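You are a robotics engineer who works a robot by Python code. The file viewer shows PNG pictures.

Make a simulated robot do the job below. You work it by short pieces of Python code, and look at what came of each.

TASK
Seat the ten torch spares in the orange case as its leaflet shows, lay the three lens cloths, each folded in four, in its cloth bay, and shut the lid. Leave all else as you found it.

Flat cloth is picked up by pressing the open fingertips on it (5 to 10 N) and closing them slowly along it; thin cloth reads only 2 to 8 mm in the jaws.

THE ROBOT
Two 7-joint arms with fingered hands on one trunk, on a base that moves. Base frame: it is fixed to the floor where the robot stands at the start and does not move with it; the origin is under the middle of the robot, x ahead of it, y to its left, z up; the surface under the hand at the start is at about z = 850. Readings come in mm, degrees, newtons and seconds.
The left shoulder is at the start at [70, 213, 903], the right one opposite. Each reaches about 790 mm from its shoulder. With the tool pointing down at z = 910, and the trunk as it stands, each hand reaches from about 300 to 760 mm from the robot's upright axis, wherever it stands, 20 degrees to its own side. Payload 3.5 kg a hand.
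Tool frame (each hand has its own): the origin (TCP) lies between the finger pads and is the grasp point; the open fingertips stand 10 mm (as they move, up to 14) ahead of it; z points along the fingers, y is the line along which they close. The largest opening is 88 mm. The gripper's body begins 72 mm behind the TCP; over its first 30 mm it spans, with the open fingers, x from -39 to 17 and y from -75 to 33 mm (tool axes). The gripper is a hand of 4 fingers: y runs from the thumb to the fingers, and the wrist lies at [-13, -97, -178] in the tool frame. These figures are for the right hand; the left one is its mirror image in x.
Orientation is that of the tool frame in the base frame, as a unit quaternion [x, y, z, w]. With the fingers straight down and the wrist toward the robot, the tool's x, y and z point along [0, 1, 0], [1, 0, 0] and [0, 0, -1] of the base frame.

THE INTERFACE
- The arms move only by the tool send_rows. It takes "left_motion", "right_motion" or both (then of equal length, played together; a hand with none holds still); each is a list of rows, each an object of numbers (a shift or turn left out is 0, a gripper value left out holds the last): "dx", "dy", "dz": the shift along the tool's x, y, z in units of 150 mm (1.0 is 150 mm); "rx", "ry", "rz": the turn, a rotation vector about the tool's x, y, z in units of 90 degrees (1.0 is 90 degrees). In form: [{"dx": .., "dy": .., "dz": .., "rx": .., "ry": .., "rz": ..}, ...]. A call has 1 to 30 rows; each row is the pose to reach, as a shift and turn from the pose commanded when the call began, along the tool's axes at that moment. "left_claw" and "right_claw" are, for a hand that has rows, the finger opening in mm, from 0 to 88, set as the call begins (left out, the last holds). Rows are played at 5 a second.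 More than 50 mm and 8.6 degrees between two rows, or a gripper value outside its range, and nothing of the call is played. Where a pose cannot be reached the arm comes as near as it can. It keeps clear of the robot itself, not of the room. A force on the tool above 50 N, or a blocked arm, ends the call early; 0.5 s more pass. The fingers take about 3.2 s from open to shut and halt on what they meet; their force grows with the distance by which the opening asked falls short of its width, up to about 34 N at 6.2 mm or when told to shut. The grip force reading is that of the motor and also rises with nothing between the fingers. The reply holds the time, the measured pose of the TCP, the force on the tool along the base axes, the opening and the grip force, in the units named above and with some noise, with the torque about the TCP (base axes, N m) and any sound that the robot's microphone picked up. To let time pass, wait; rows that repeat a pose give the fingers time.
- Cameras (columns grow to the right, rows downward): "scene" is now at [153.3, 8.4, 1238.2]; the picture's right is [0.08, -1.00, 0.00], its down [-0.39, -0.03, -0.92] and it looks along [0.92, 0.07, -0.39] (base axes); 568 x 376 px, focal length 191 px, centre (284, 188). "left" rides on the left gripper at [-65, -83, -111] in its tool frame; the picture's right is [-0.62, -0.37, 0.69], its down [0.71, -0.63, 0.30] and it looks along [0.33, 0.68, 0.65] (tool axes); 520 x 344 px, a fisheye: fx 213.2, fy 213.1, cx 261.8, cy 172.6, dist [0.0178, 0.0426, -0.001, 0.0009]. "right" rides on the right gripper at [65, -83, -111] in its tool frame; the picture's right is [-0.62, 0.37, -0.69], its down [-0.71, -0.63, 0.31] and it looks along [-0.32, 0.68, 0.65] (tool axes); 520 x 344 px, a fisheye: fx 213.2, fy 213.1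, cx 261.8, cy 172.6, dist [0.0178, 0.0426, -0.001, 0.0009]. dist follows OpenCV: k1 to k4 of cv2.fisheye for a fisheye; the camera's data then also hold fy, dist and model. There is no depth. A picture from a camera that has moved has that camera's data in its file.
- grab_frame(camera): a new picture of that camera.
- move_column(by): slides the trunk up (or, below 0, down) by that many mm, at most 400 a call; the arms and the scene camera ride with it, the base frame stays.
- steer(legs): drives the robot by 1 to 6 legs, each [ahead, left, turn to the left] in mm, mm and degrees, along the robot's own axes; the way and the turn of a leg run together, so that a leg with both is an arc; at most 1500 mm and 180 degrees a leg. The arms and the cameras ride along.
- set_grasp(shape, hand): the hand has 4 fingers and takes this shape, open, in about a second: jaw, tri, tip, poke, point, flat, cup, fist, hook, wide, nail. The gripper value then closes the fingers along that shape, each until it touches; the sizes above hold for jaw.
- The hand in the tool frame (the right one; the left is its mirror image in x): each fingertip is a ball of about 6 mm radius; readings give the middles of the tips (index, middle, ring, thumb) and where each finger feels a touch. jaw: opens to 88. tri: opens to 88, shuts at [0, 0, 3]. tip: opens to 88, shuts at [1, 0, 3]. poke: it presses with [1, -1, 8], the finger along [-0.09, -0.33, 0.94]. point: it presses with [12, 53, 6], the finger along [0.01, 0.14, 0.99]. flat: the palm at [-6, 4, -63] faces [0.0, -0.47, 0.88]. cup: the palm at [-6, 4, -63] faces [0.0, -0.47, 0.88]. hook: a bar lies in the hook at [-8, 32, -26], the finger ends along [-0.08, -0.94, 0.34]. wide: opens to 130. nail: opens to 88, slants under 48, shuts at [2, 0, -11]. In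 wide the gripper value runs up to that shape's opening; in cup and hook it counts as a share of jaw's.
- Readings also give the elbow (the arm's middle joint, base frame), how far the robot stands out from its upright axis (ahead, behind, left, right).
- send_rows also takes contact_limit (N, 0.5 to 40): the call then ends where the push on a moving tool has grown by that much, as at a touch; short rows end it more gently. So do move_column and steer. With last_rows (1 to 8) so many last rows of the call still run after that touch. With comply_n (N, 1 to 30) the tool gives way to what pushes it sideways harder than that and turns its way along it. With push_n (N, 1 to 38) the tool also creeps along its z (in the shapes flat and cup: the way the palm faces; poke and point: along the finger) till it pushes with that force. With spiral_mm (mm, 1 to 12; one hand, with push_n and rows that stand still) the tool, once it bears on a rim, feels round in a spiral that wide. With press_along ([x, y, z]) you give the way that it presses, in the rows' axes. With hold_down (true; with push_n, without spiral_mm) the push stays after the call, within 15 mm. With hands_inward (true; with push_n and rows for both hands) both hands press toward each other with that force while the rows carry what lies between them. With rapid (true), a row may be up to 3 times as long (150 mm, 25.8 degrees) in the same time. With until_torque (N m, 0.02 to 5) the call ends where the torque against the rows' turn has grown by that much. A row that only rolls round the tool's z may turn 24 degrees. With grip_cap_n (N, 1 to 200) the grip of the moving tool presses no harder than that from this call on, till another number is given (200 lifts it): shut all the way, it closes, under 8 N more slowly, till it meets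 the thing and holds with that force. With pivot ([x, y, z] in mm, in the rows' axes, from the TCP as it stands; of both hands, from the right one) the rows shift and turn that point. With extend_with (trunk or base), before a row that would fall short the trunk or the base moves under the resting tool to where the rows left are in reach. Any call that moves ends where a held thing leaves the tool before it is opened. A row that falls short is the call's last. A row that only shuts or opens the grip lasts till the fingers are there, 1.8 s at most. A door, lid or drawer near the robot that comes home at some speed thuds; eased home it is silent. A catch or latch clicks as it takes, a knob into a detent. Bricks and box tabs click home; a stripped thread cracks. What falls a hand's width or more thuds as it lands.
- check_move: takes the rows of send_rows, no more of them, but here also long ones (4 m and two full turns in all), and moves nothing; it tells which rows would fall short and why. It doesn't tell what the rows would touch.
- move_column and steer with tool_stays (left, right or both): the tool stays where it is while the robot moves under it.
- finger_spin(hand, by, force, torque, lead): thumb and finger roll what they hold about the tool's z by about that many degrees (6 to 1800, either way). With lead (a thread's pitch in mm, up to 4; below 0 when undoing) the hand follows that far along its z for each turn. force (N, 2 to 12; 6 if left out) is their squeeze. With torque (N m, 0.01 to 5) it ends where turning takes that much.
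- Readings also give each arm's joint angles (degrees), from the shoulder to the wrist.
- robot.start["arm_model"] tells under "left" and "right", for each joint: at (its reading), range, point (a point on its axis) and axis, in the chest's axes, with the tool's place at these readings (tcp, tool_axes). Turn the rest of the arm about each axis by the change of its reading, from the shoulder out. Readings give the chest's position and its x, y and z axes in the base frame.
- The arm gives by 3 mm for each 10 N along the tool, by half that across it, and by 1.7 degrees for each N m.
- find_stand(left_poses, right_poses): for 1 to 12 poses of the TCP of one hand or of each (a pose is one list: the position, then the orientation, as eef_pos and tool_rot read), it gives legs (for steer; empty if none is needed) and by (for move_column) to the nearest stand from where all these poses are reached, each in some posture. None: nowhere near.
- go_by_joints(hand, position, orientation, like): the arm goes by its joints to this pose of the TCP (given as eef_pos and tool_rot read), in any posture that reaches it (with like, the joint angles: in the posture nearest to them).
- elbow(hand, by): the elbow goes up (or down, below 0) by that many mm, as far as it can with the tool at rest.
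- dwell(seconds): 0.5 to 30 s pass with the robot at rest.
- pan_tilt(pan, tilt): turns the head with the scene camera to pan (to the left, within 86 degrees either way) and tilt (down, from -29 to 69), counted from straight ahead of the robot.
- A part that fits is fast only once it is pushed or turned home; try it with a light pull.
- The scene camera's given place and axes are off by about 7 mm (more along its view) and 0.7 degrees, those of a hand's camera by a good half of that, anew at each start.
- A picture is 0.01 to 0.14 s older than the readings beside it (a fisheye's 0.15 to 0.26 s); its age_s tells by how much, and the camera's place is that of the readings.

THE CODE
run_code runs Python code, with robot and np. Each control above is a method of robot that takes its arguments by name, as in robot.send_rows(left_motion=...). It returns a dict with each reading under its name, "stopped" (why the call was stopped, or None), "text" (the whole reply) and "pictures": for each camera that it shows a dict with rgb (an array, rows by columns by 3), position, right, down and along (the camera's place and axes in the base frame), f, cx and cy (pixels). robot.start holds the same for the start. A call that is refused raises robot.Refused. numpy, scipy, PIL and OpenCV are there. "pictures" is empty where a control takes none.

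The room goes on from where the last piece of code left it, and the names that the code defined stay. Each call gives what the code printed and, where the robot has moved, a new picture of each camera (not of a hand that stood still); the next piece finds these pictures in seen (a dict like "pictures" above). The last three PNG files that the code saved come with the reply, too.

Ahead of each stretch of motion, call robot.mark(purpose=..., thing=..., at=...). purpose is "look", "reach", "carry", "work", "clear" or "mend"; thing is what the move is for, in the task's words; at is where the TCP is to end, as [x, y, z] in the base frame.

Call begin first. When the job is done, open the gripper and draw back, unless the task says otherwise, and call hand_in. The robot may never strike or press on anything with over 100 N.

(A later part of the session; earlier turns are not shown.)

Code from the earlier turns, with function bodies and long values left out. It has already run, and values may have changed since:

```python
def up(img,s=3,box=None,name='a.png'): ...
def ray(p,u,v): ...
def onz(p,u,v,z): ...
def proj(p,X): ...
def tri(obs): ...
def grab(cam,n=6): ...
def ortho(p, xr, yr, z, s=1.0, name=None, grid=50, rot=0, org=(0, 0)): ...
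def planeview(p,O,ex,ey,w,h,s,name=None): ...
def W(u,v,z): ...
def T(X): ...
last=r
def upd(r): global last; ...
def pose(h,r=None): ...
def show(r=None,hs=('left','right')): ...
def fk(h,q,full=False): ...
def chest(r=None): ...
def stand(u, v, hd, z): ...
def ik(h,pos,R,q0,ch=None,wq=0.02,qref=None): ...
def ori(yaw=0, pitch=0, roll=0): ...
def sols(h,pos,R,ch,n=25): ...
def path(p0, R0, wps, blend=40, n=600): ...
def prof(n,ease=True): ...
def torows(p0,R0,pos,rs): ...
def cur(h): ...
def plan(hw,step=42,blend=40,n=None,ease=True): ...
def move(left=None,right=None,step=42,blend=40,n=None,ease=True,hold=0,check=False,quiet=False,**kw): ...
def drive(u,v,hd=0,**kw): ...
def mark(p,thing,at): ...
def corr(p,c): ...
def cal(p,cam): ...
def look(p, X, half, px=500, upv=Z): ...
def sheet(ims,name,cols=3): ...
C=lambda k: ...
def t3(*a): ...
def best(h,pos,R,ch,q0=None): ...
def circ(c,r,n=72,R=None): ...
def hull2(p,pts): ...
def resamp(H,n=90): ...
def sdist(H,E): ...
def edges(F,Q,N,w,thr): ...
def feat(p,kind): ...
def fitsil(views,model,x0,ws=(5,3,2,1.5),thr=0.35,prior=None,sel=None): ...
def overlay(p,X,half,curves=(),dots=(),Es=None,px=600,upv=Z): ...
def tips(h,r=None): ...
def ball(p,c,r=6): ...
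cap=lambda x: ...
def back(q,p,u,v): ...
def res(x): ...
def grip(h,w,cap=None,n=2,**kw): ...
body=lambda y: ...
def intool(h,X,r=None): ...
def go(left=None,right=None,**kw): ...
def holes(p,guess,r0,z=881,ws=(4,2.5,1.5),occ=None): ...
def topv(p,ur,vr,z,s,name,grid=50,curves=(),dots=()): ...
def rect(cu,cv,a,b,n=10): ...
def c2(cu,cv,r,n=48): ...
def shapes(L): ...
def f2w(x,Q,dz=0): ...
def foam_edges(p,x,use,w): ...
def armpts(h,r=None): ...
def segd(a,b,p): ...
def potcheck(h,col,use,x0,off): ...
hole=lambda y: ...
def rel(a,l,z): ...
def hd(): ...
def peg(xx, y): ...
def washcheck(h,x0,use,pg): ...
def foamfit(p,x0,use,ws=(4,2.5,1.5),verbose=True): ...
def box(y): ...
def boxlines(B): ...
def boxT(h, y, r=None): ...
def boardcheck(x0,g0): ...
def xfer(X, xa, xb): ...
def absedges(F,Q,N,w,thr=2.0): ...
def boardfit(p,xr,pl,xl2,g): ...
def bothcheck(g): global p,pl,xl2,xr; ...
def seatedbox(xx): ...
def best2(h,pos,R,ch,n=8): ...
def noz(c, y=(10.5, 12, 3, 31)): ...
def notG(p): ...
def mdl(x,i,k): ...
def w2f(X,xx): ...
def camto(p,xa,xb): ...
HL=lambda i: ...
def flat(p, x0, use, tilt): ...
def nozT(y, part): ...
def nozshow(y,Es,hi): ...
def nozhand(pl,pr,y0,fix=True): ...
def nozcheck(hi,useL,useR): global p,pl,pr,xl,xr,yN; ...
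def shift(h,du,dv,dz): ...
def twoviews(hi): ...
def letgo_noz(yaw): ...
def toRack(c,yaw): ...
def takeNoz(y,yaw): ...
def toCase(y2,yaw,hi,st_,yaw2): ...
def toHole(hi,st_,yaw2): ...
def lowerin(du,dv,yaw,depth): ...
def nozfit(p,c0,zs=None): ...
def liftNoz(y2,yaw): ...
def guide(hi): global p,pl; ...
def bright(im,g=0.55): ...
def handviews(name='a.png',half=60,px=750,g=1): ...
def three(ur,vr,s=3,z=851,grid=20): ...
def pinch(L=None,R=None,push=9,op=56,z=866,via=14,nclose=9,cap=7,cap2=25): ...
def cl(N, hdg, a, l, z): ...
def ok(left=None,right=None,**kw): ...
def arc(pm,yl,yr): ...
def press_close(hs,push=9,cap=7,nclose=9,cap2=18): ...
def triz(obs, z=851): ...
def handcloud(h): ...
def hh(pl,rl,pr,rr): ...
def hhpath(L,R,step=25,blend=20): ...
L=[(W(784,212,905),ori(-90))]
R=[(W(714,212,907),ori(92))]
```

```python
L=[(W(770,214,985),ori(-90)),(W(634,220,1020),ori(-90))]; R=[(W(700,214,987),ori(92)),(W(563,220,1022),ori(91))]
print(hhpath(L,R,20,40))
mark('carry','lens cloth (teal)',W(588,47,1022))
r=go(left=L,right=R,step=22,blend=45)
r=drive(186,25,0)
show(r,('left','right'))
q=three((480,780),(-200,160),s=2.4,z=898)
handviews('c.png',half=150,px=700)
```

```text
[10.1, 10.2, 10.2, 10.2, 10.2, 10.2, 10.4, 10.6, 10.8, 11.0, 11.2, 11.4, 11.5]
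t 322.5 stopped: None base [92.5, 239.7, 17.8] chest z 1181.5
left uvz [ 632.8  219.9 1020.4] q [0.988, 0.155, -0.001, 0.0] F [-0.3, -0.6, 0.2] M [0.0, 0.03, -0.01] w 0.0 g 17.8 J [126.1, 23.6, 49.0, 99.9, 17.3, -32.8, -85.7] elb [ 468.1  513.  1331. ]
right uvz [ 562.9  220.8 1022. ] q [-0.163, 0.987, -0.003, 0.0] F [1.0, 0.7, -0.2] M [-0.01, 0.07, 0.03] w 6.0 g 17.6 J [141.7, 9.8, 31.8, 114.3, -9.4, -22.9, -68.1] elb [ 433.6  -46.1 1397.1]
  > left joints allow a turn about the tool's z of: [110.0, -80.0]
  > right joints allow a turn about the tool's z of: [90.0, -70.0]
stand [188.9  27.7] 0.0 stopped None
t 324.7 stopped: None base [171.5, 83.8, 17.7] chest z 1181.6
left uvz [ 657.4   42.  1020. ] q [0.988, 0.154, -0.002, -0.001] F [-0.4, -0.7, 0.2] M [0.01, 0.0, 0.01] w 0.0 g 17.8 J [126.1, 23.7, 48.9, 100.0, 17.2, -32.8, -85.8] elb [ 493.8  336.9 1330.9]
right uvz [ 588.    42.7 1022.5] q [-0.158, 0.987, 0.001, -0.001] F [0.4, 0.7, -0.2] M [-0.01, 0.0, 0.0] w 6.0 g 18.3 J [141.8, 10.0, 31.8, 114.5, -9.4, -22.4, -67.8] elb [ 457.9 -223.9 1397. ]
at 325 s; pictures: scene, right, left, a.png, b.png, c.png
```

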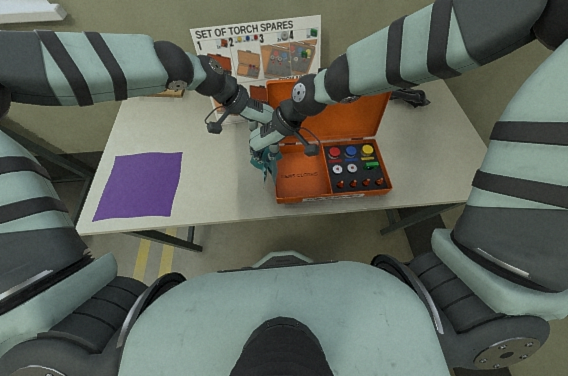

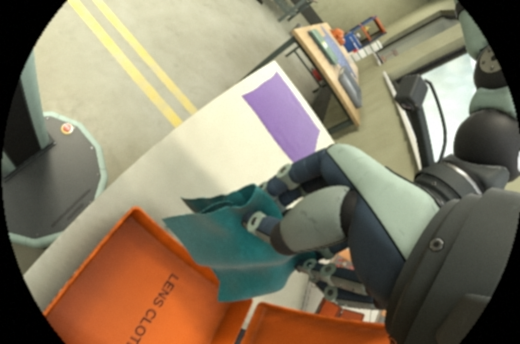

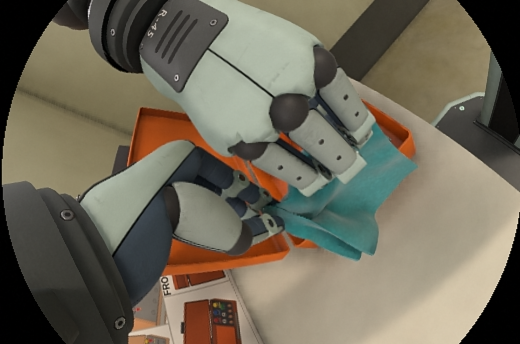

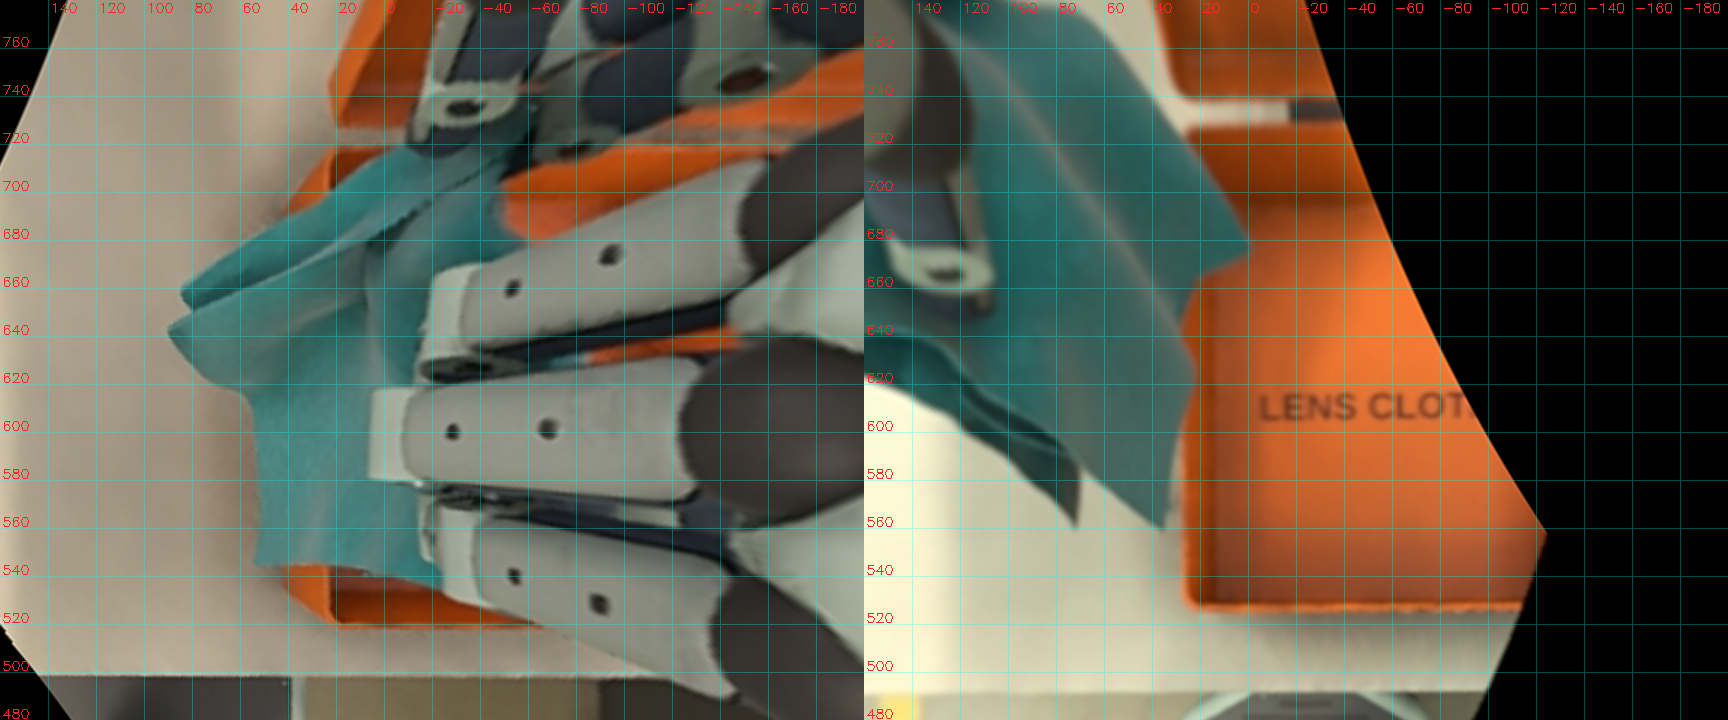

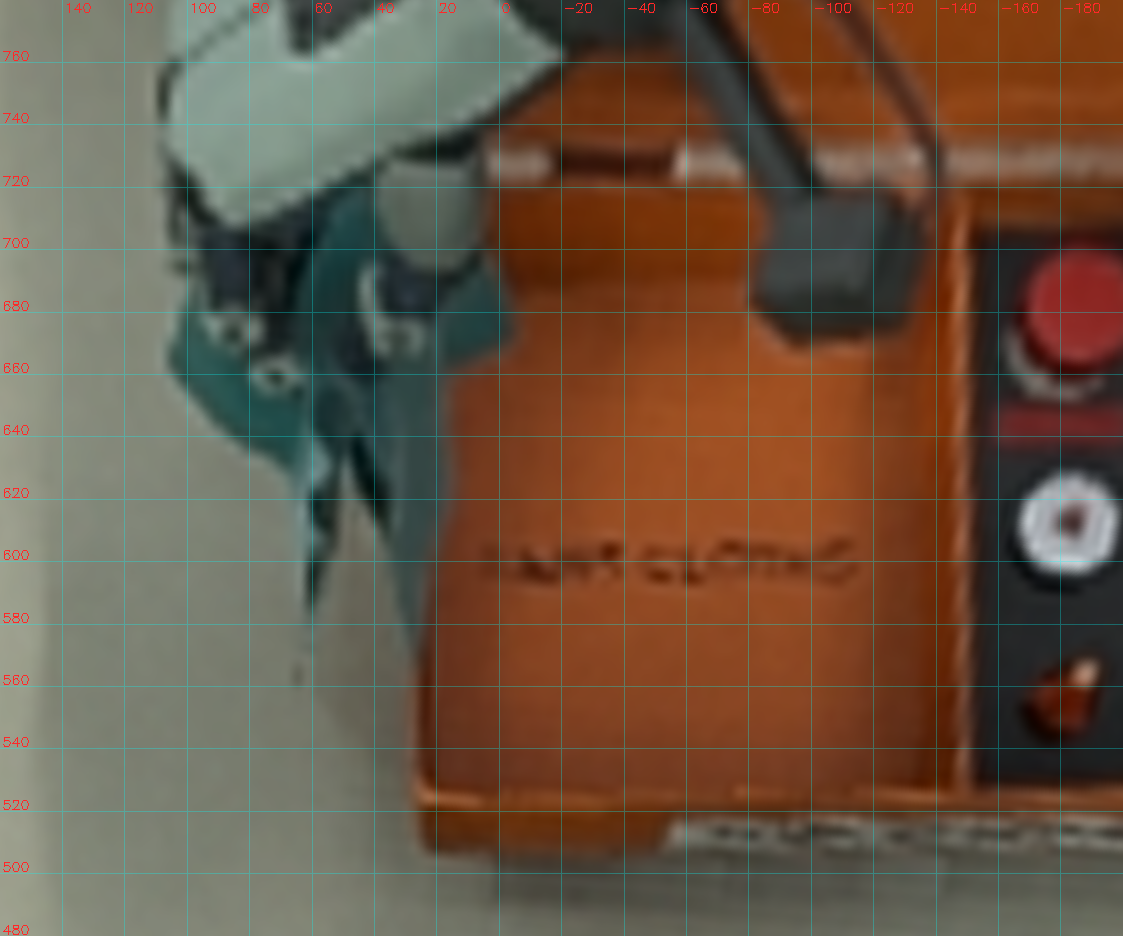

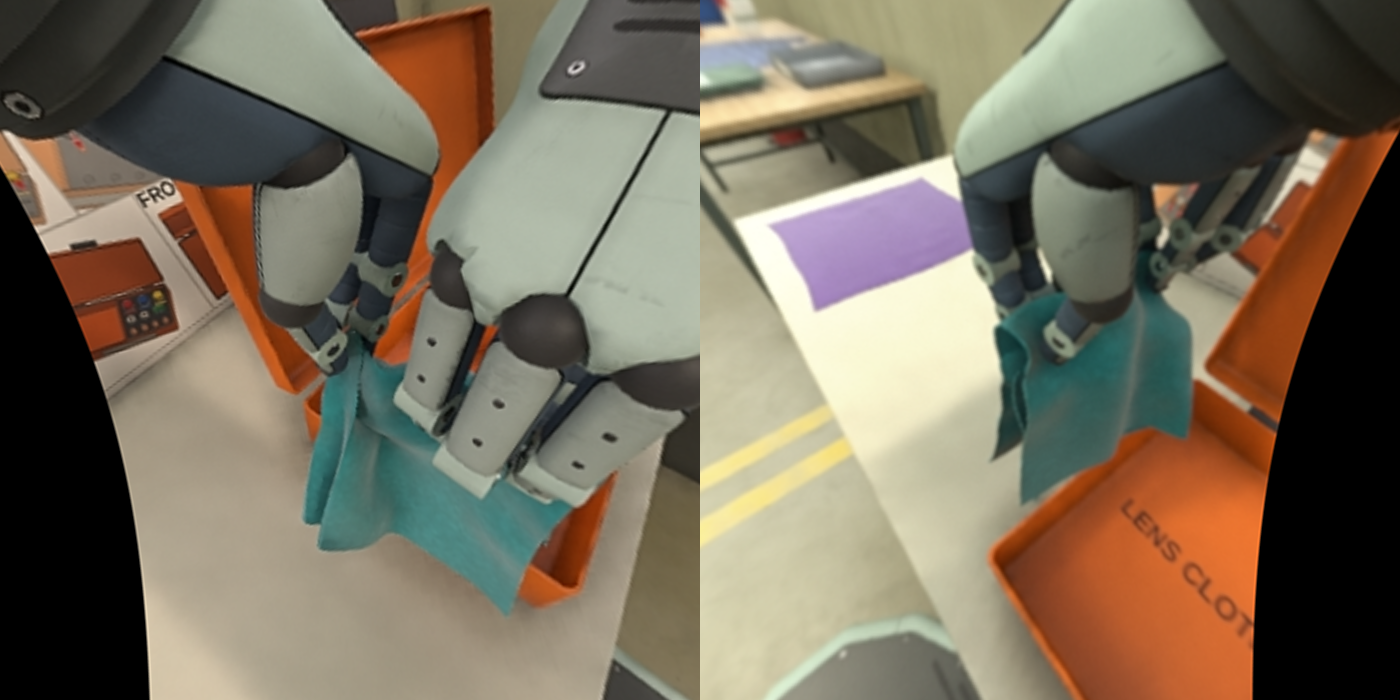

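```python
def baypath(uR,uL,pts,yr=91,yl=-90):
    return dict(left=[(W(uL,v,z-2),ori(yl,-p)) for v,z,p in pts],right=[(W(uR,v,z),ori(yr,p)) for v,z,p in pts])
a=baypath(589,658,[(80,1005,0),(72,976,0),(0,968,6),(-62,935,12),(-96,884,15)])
print(hhpath(a['left'],a['right'],16,22))
mark('carry','lens cloth (teal): into the cloth bay',a['right'][-1][0])
r=go(**a,step=16,blend=22)
q=three((480,780),(-200,160),s=2.4,z=860)
handviews('c.png',half=150,px=700)
```

```text
[10.0, 9.8, 9.6, 9.5, 9.5, 9.4, 9.4, 9.4, 9.3, 9.3, 9.3, 9.3, 9.2, 9.2, 9.2, 9.2, 9.2, 9.1, 9.1]
t 330.2 stopped: None base [171.5, 83.7, 17.7] chest z 1181.5
left uvz [660.3 -95.6 881.4] q [0.98, 0.153, -0.021, -0.126] F [-0.5, -1.0, 0.4] M [0.03, 0.03, -0.01] w 0.0 g 18.0 J [107.5, -13.5, 46.3, 70.3, 22.6, -28.7, -78.1] elb [ 531.5  149.3 1246.9]
right uvz [589.3 -94.7 884.5] q [-0.162, 0.978, 0.127, -0.02] F [0.6, 0.7, -0.1] M [0.0, 0.02, 0.02] w 5.8 g 17.9 J [119.2, 31.7, 9.3, 111.4, -26.9, -24.1, -103.7] elb [ 492.3 -338.8 1279.9]
  > left joints allow a turn about the tool's z of: [30.0, -80.0]
  > right joints allow a turn about the tool's z of: [80.0, -70.0]
at 330 s; pictures: scene, right, left, a.png, b.png, c.png
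```

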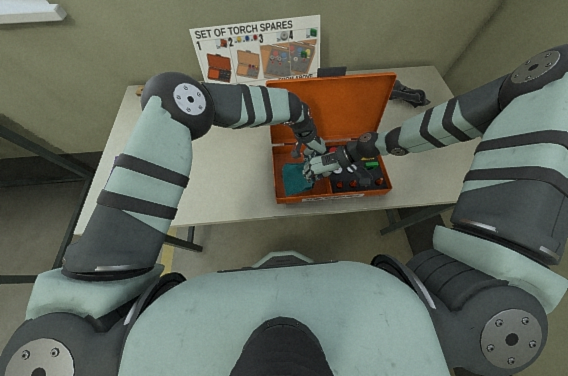

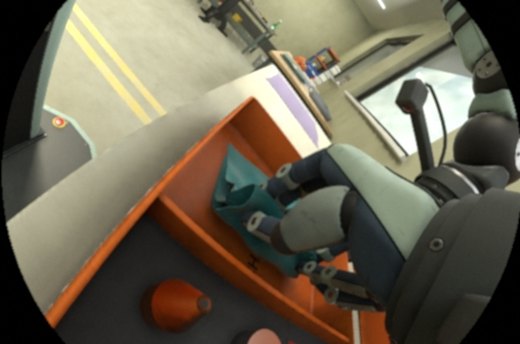

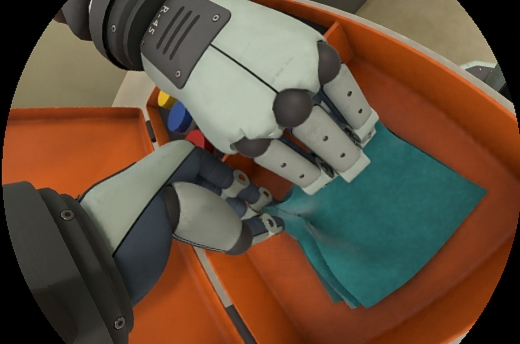

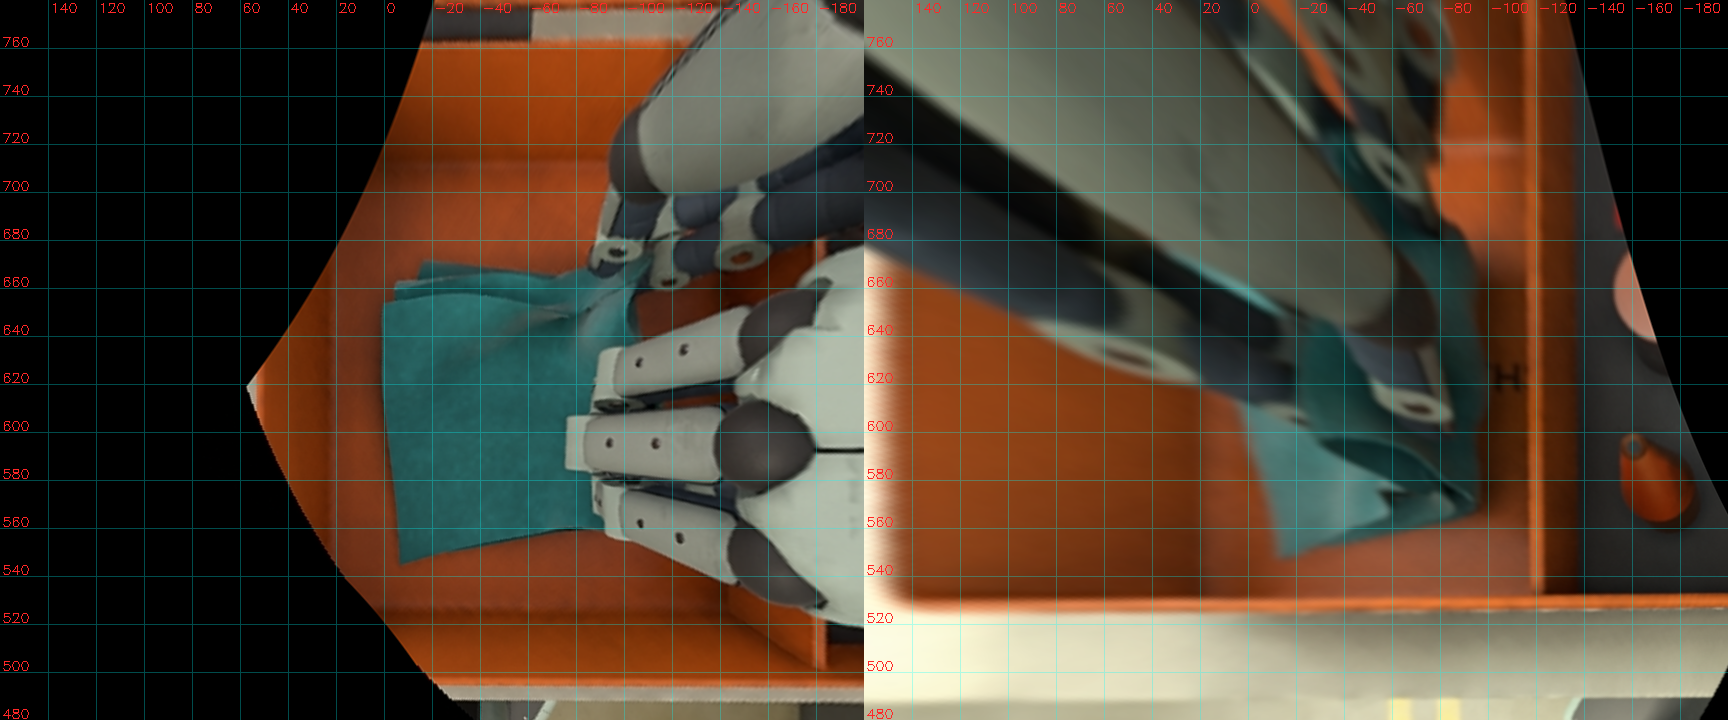

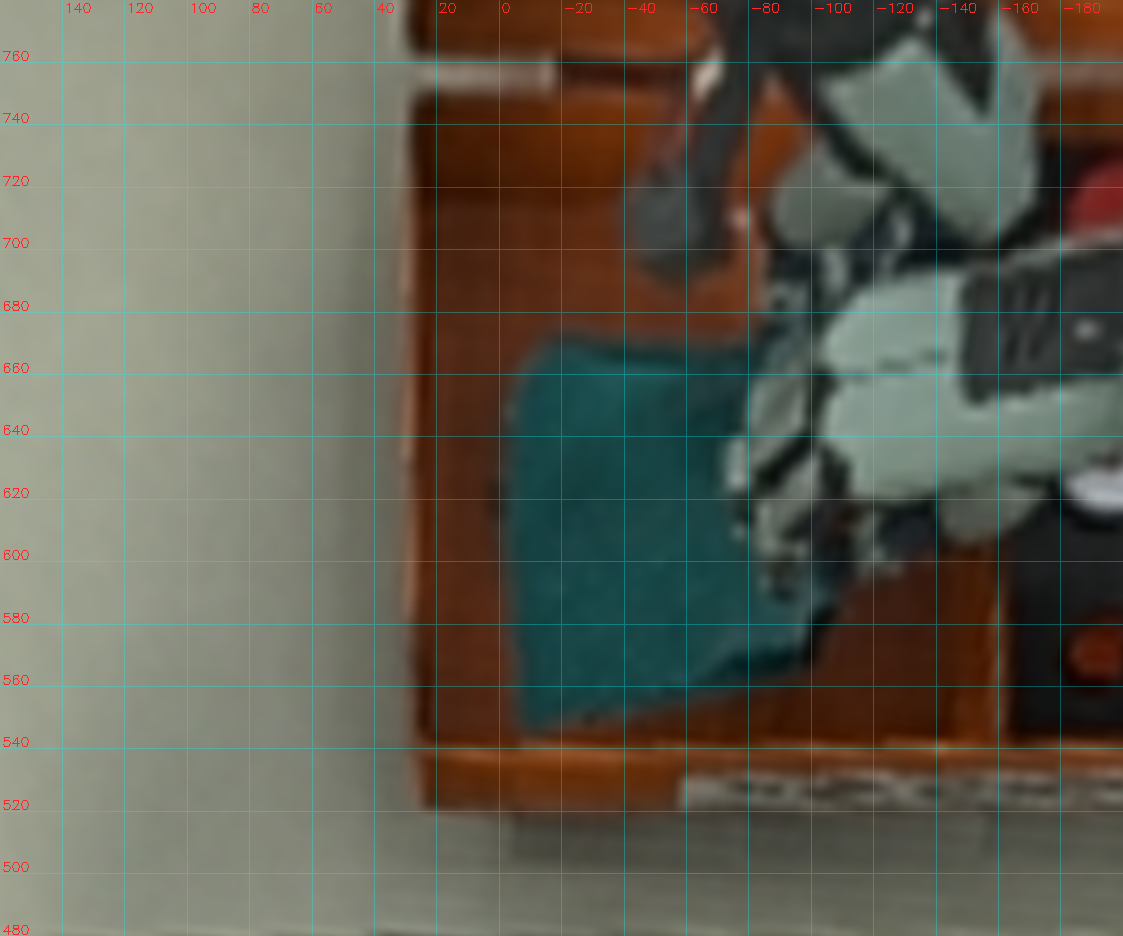

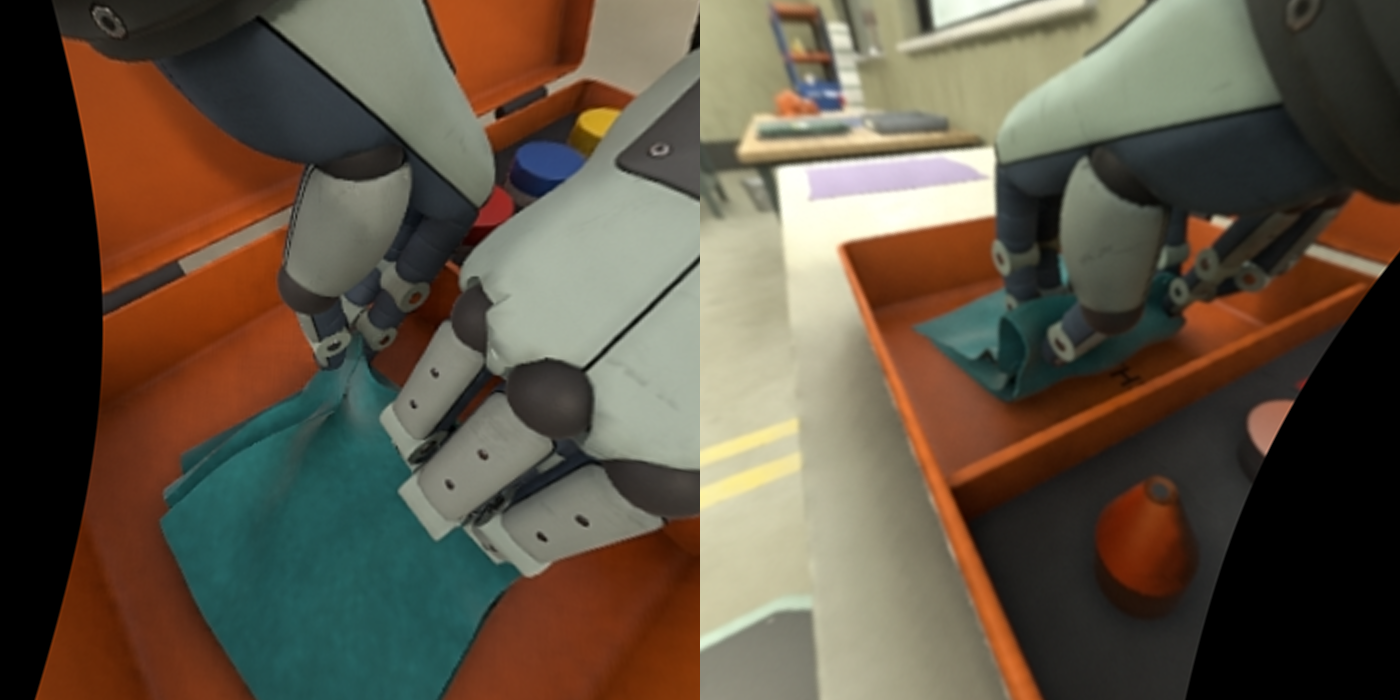

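```python
mark('clear','lens cloth (teal)',W(589,-100,950))
a=baypath(589,658,[(-99,881,15)])
r=go(**a,n=5,ease=False,left_claw=30,right_claw=30)
a=baypath(587,660,[(-104,892,15),(-106,915,12),(-90,950,5)])
r=go(**a,step=14,blend=12)
q=three((480,780),(-200,160),s=2.4,z=860)
handviews('c.png',half=150,px=700)
```

```text
t 332.5 stopped: None base [171.5, 83.8, 17.7] chest z 1181.3
left uvz [661.2 -92.  879.4] q [0.979, 0.159, -0.019, -0.129] F [-2.7, 13.3, 5.0] M [-0.42, -0.14, 0.17] w 29.5 g 0.2 J [107.4, -13.8, 46.1, 70.4, 23.0, -28.1, -77.6] elb [ 531.3  148.6 1247.1]
right uvz [589.  -99.1 880.9] q [-0.162, 0.978, 0.127, -0.02] F [0.4, 0.2, 0.0] M [-0.02, 0.05, 0.04] w 30.2 g 0.2 J [118.7, 32.3, 8.5, 110.8, -27.2, -24.8, -104.6] elb [ 491.4 -341.5 1277. ]
  > left_touch: [-, [9.3, 47.9, -28.9], -, -]
  > left joints allow a turn about the tool's z of: [30.0, -70.0]
  > right joints allow a turn about the tool's z of: [80.0, -70.0]
t 335.4 stopped: None base [171.5, 83.8, 17.7] chest z 1180.8
left uvz [657.1 -97.1 947.6] q [0.988, 0.148, -0.008, -0.046] F [-0.1, -0.3, 0.3] M [0.05, -0.01, 0.0] w 30.2 g 0.0 J [114.1, -3.8, 52.0, 80.5, 18.0, -27.6, -77.2] elb [ 532.   196.5 1283.9]
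right uvz [587.3 -90.3 950.5] q [-0.16, 0.986, 0.045, -0.011] F [0.1, 0.2, -0.1] M [-0.02, 0.02, 0.0] w 30.2 g 0.1 J [136.3, 26.2, 9.8, 119.0, -17.5, -24.5, -93.8] elb [ 461.6 -313.1 1354. ]
  > left joints allow a turn about the tool's z of: [50.0, -80.0]
  > right joints allow a turn about the tool's z of: [110.0, -60.0]
at 335 s; pictures: scene, right, left, a.png, b.png, c.png
```

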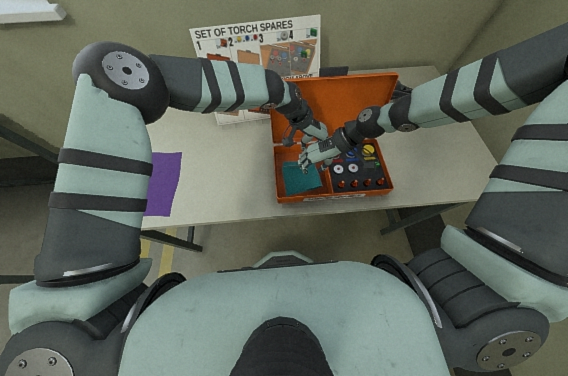

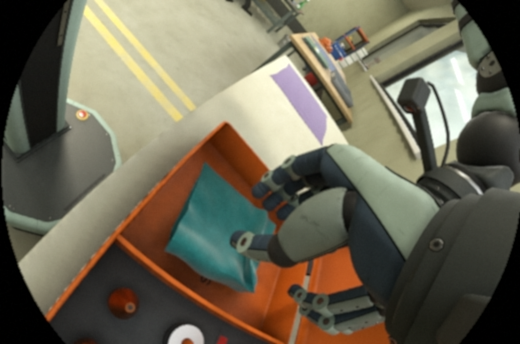

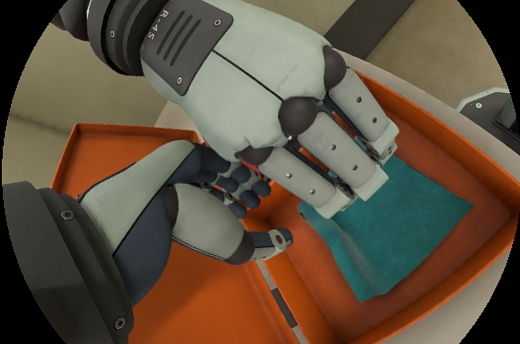

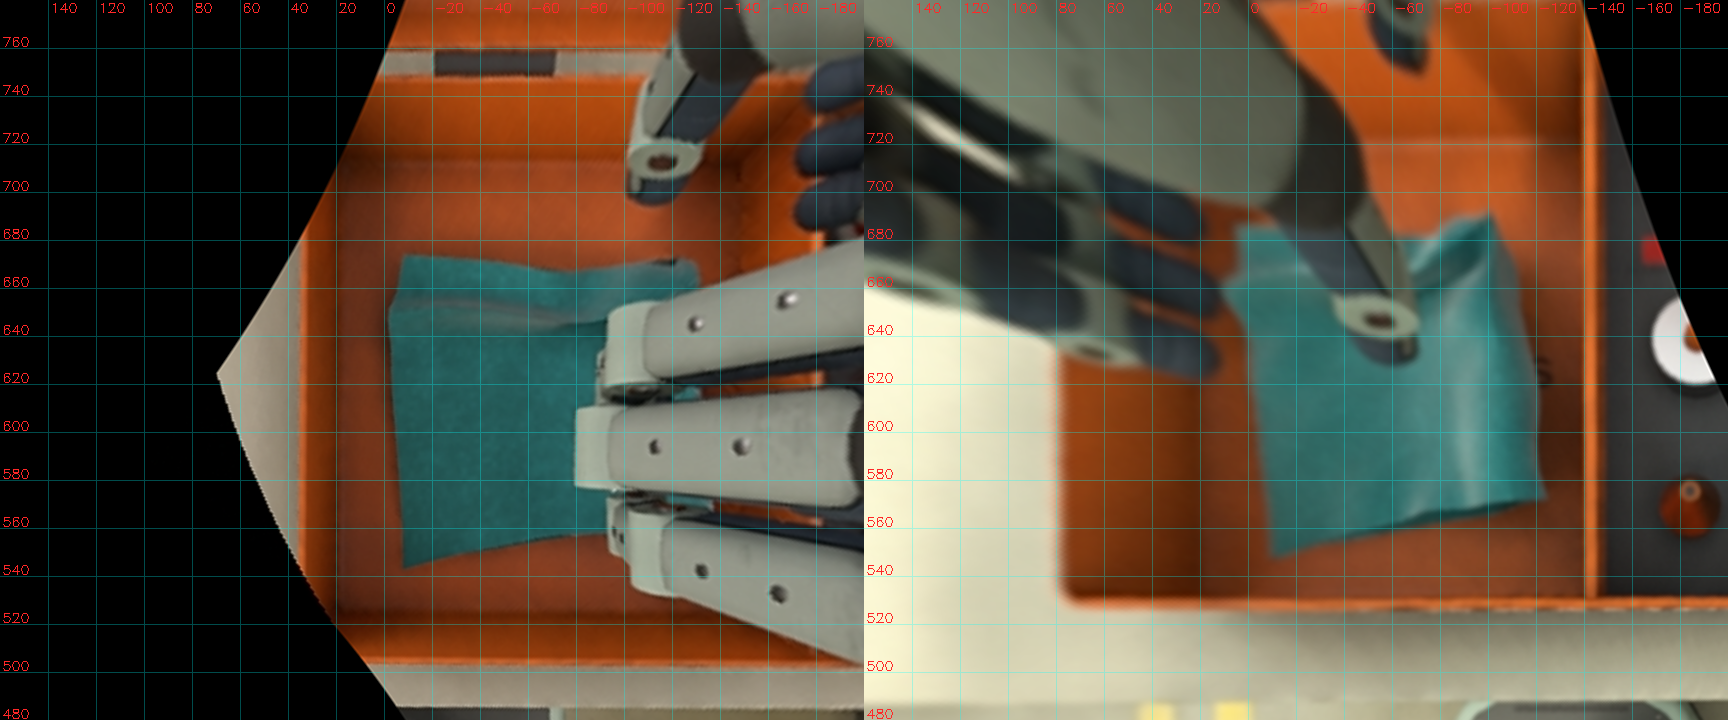

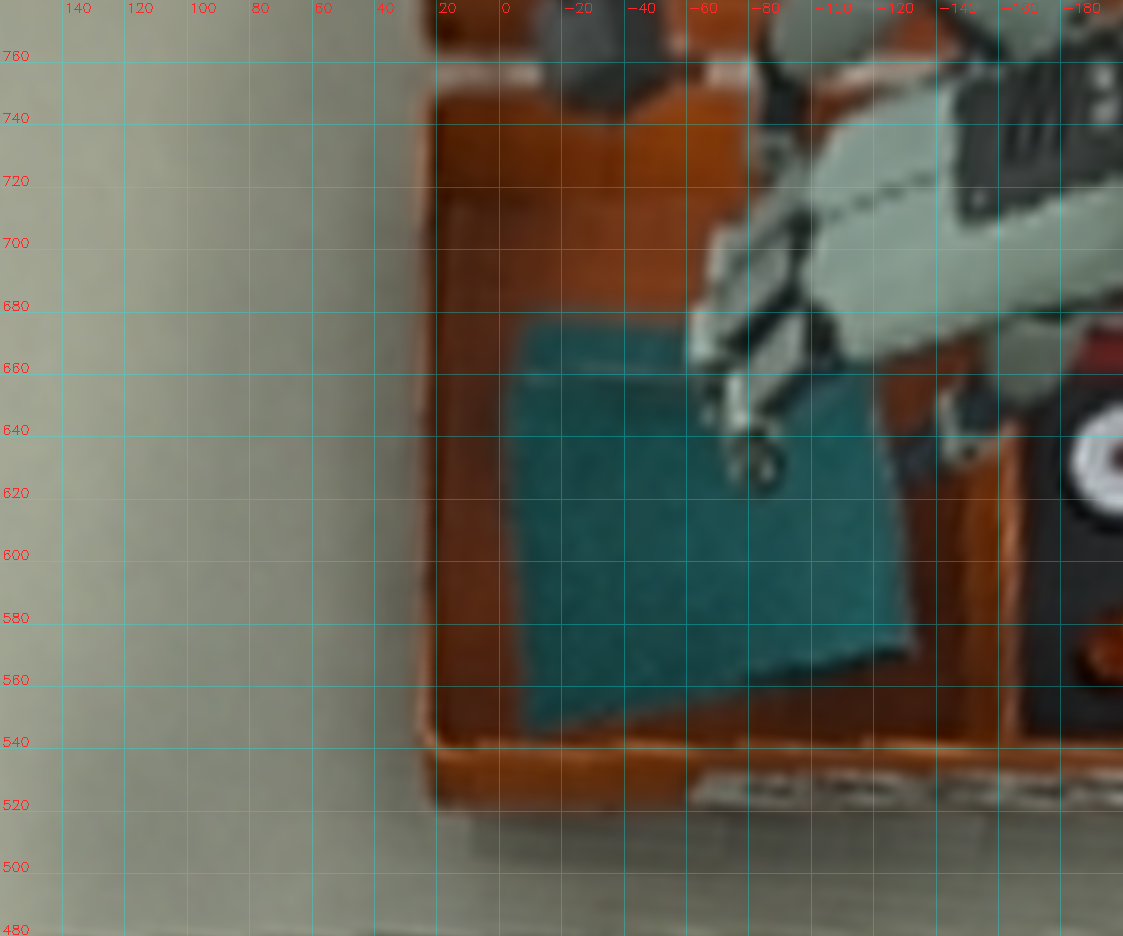

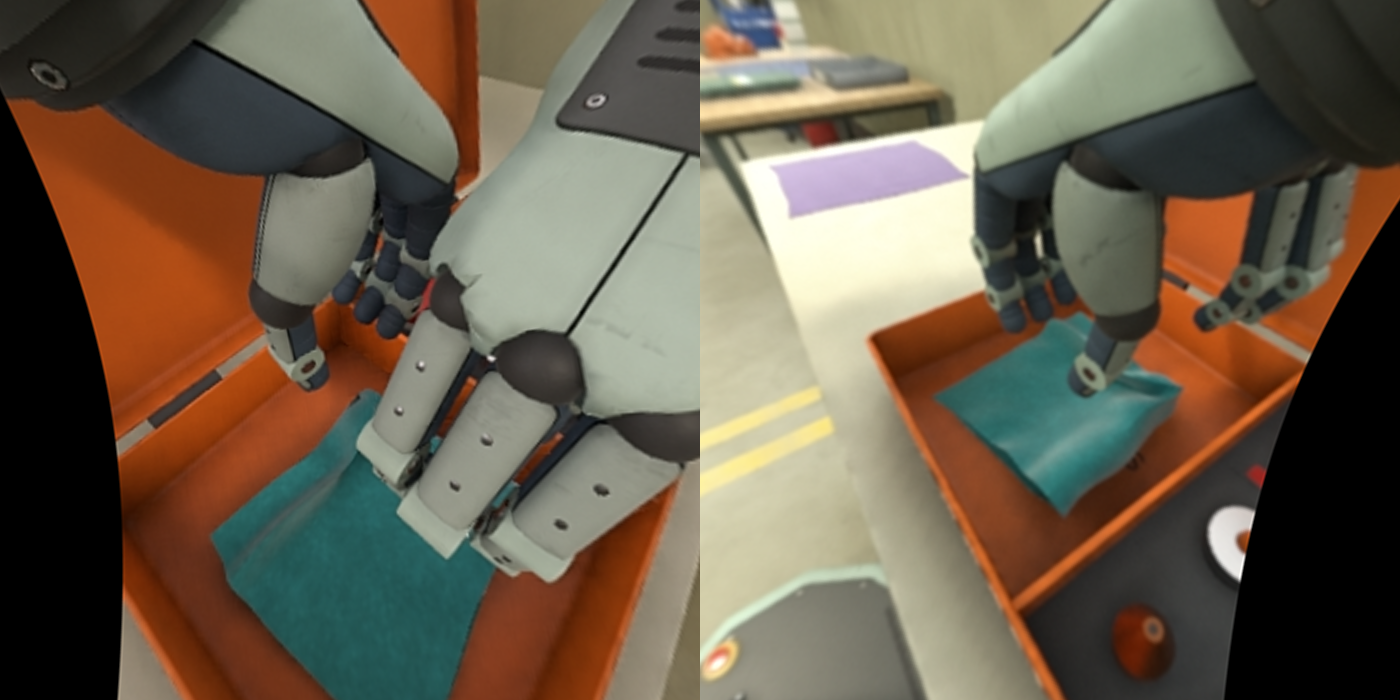

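```python
bu,bv=T([*last['robot x, y, heading'][:2],0])[:2]
L=[(W(662,-20,975),ori(-85)),(W(668,70,985),ori(-50)),(W(bu+482,bv+98,985),ori(-5))]
R=[(W(585,-92,975),ori(88)),(W(600,-85,985),ori(60)),(W(bu+480,bv-98,985),ori(5))]
print(hhpath(L,R,30,30))
mark('reach','lens cloth (purple)',W(637,391,868))
r=go(left=L,right=R,step=34,blend=30,left_claw=56,right_claw=56)
qs=cal(grab('scene',6),'scene'); topv(qs,(480,780),(-380,60),898,2.6,'c.png',grid=20)
r=drive(157,489,0); show(r,('left','right'))
q=three((480,800),(330,660),s=2.6)
```

```text
[12.3, 14.7, 14.4, 12.5, 11.4, 15.1, 24.6, 37.1, 49.5, 58.4, 65.2, 71.7, 79.6, 88.8, 81.1, 66.6, 51.8, 38.3, 28.8, 24.6]
t 340.1 stopped: None base [171.5, 83.7, 17.7] chest z 1181.1
left uvz [670.6 125.6 984.6] q [0.626, 0.78, 0.0, 0.003] F [0.2, -0.2, -0.2] M [0.03, 0.0, 0.01] w 55.2 g 0.1 J [130.1, 22.4, 50.1, 122.3, 51.1, 17.3, -1.6] elb [ 483.4  330.7 1348.1]
right uvz [668.8 -70.8 984.6] q [0.555, 0.832, 0.003, 0.001] F [0.1, 0.1, -0.1] M [-0.01, 0.01, -0.02] w 54.0 g 0.2 J [146.7, -0.7, 23.9, 124.0, 19.7, 12.9, 9.5] elb [ 440.6 -172.1 1412.8]
  > left joints allow a turn about the tool's z of: [200.0, -100.0]
  > right joints allow a turn about the tool's z of: [40.0, -220.0]
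stand [154.7 489.6] 0.1 stopped None
t 342.8 stopped: None base [-1.5, 513.4, 17.8] chest z 1180.9
left uvz [638.4 594.4 984.7] q [0.625, 0.781, -0.001, 0.004] F [0.0, 0.0, -0.2] M [0.01, -0.01, -0.01] w 55.2 g 0.0 J [130.1, 22.2, 50.2, 122.2, 51.1, 17.2, -1.5] elb [ 452.2  795.3 1349.3]
right uvz [636.6 398.5 985.4] q [0.554, 0.832, 0.003, 0.003] F [0.1, 0.5, 0.1] M [-0.06, 0.02, -0.04] w 54.0 g 0.1 J [146.8, -0.6, 23.8, 124.1, 19.7, 12.9, 9.3] elb [ 409.6  293.4 1412.9]
at 343 s; pictures: scene, right, left, c.png, a.png, b.png
```

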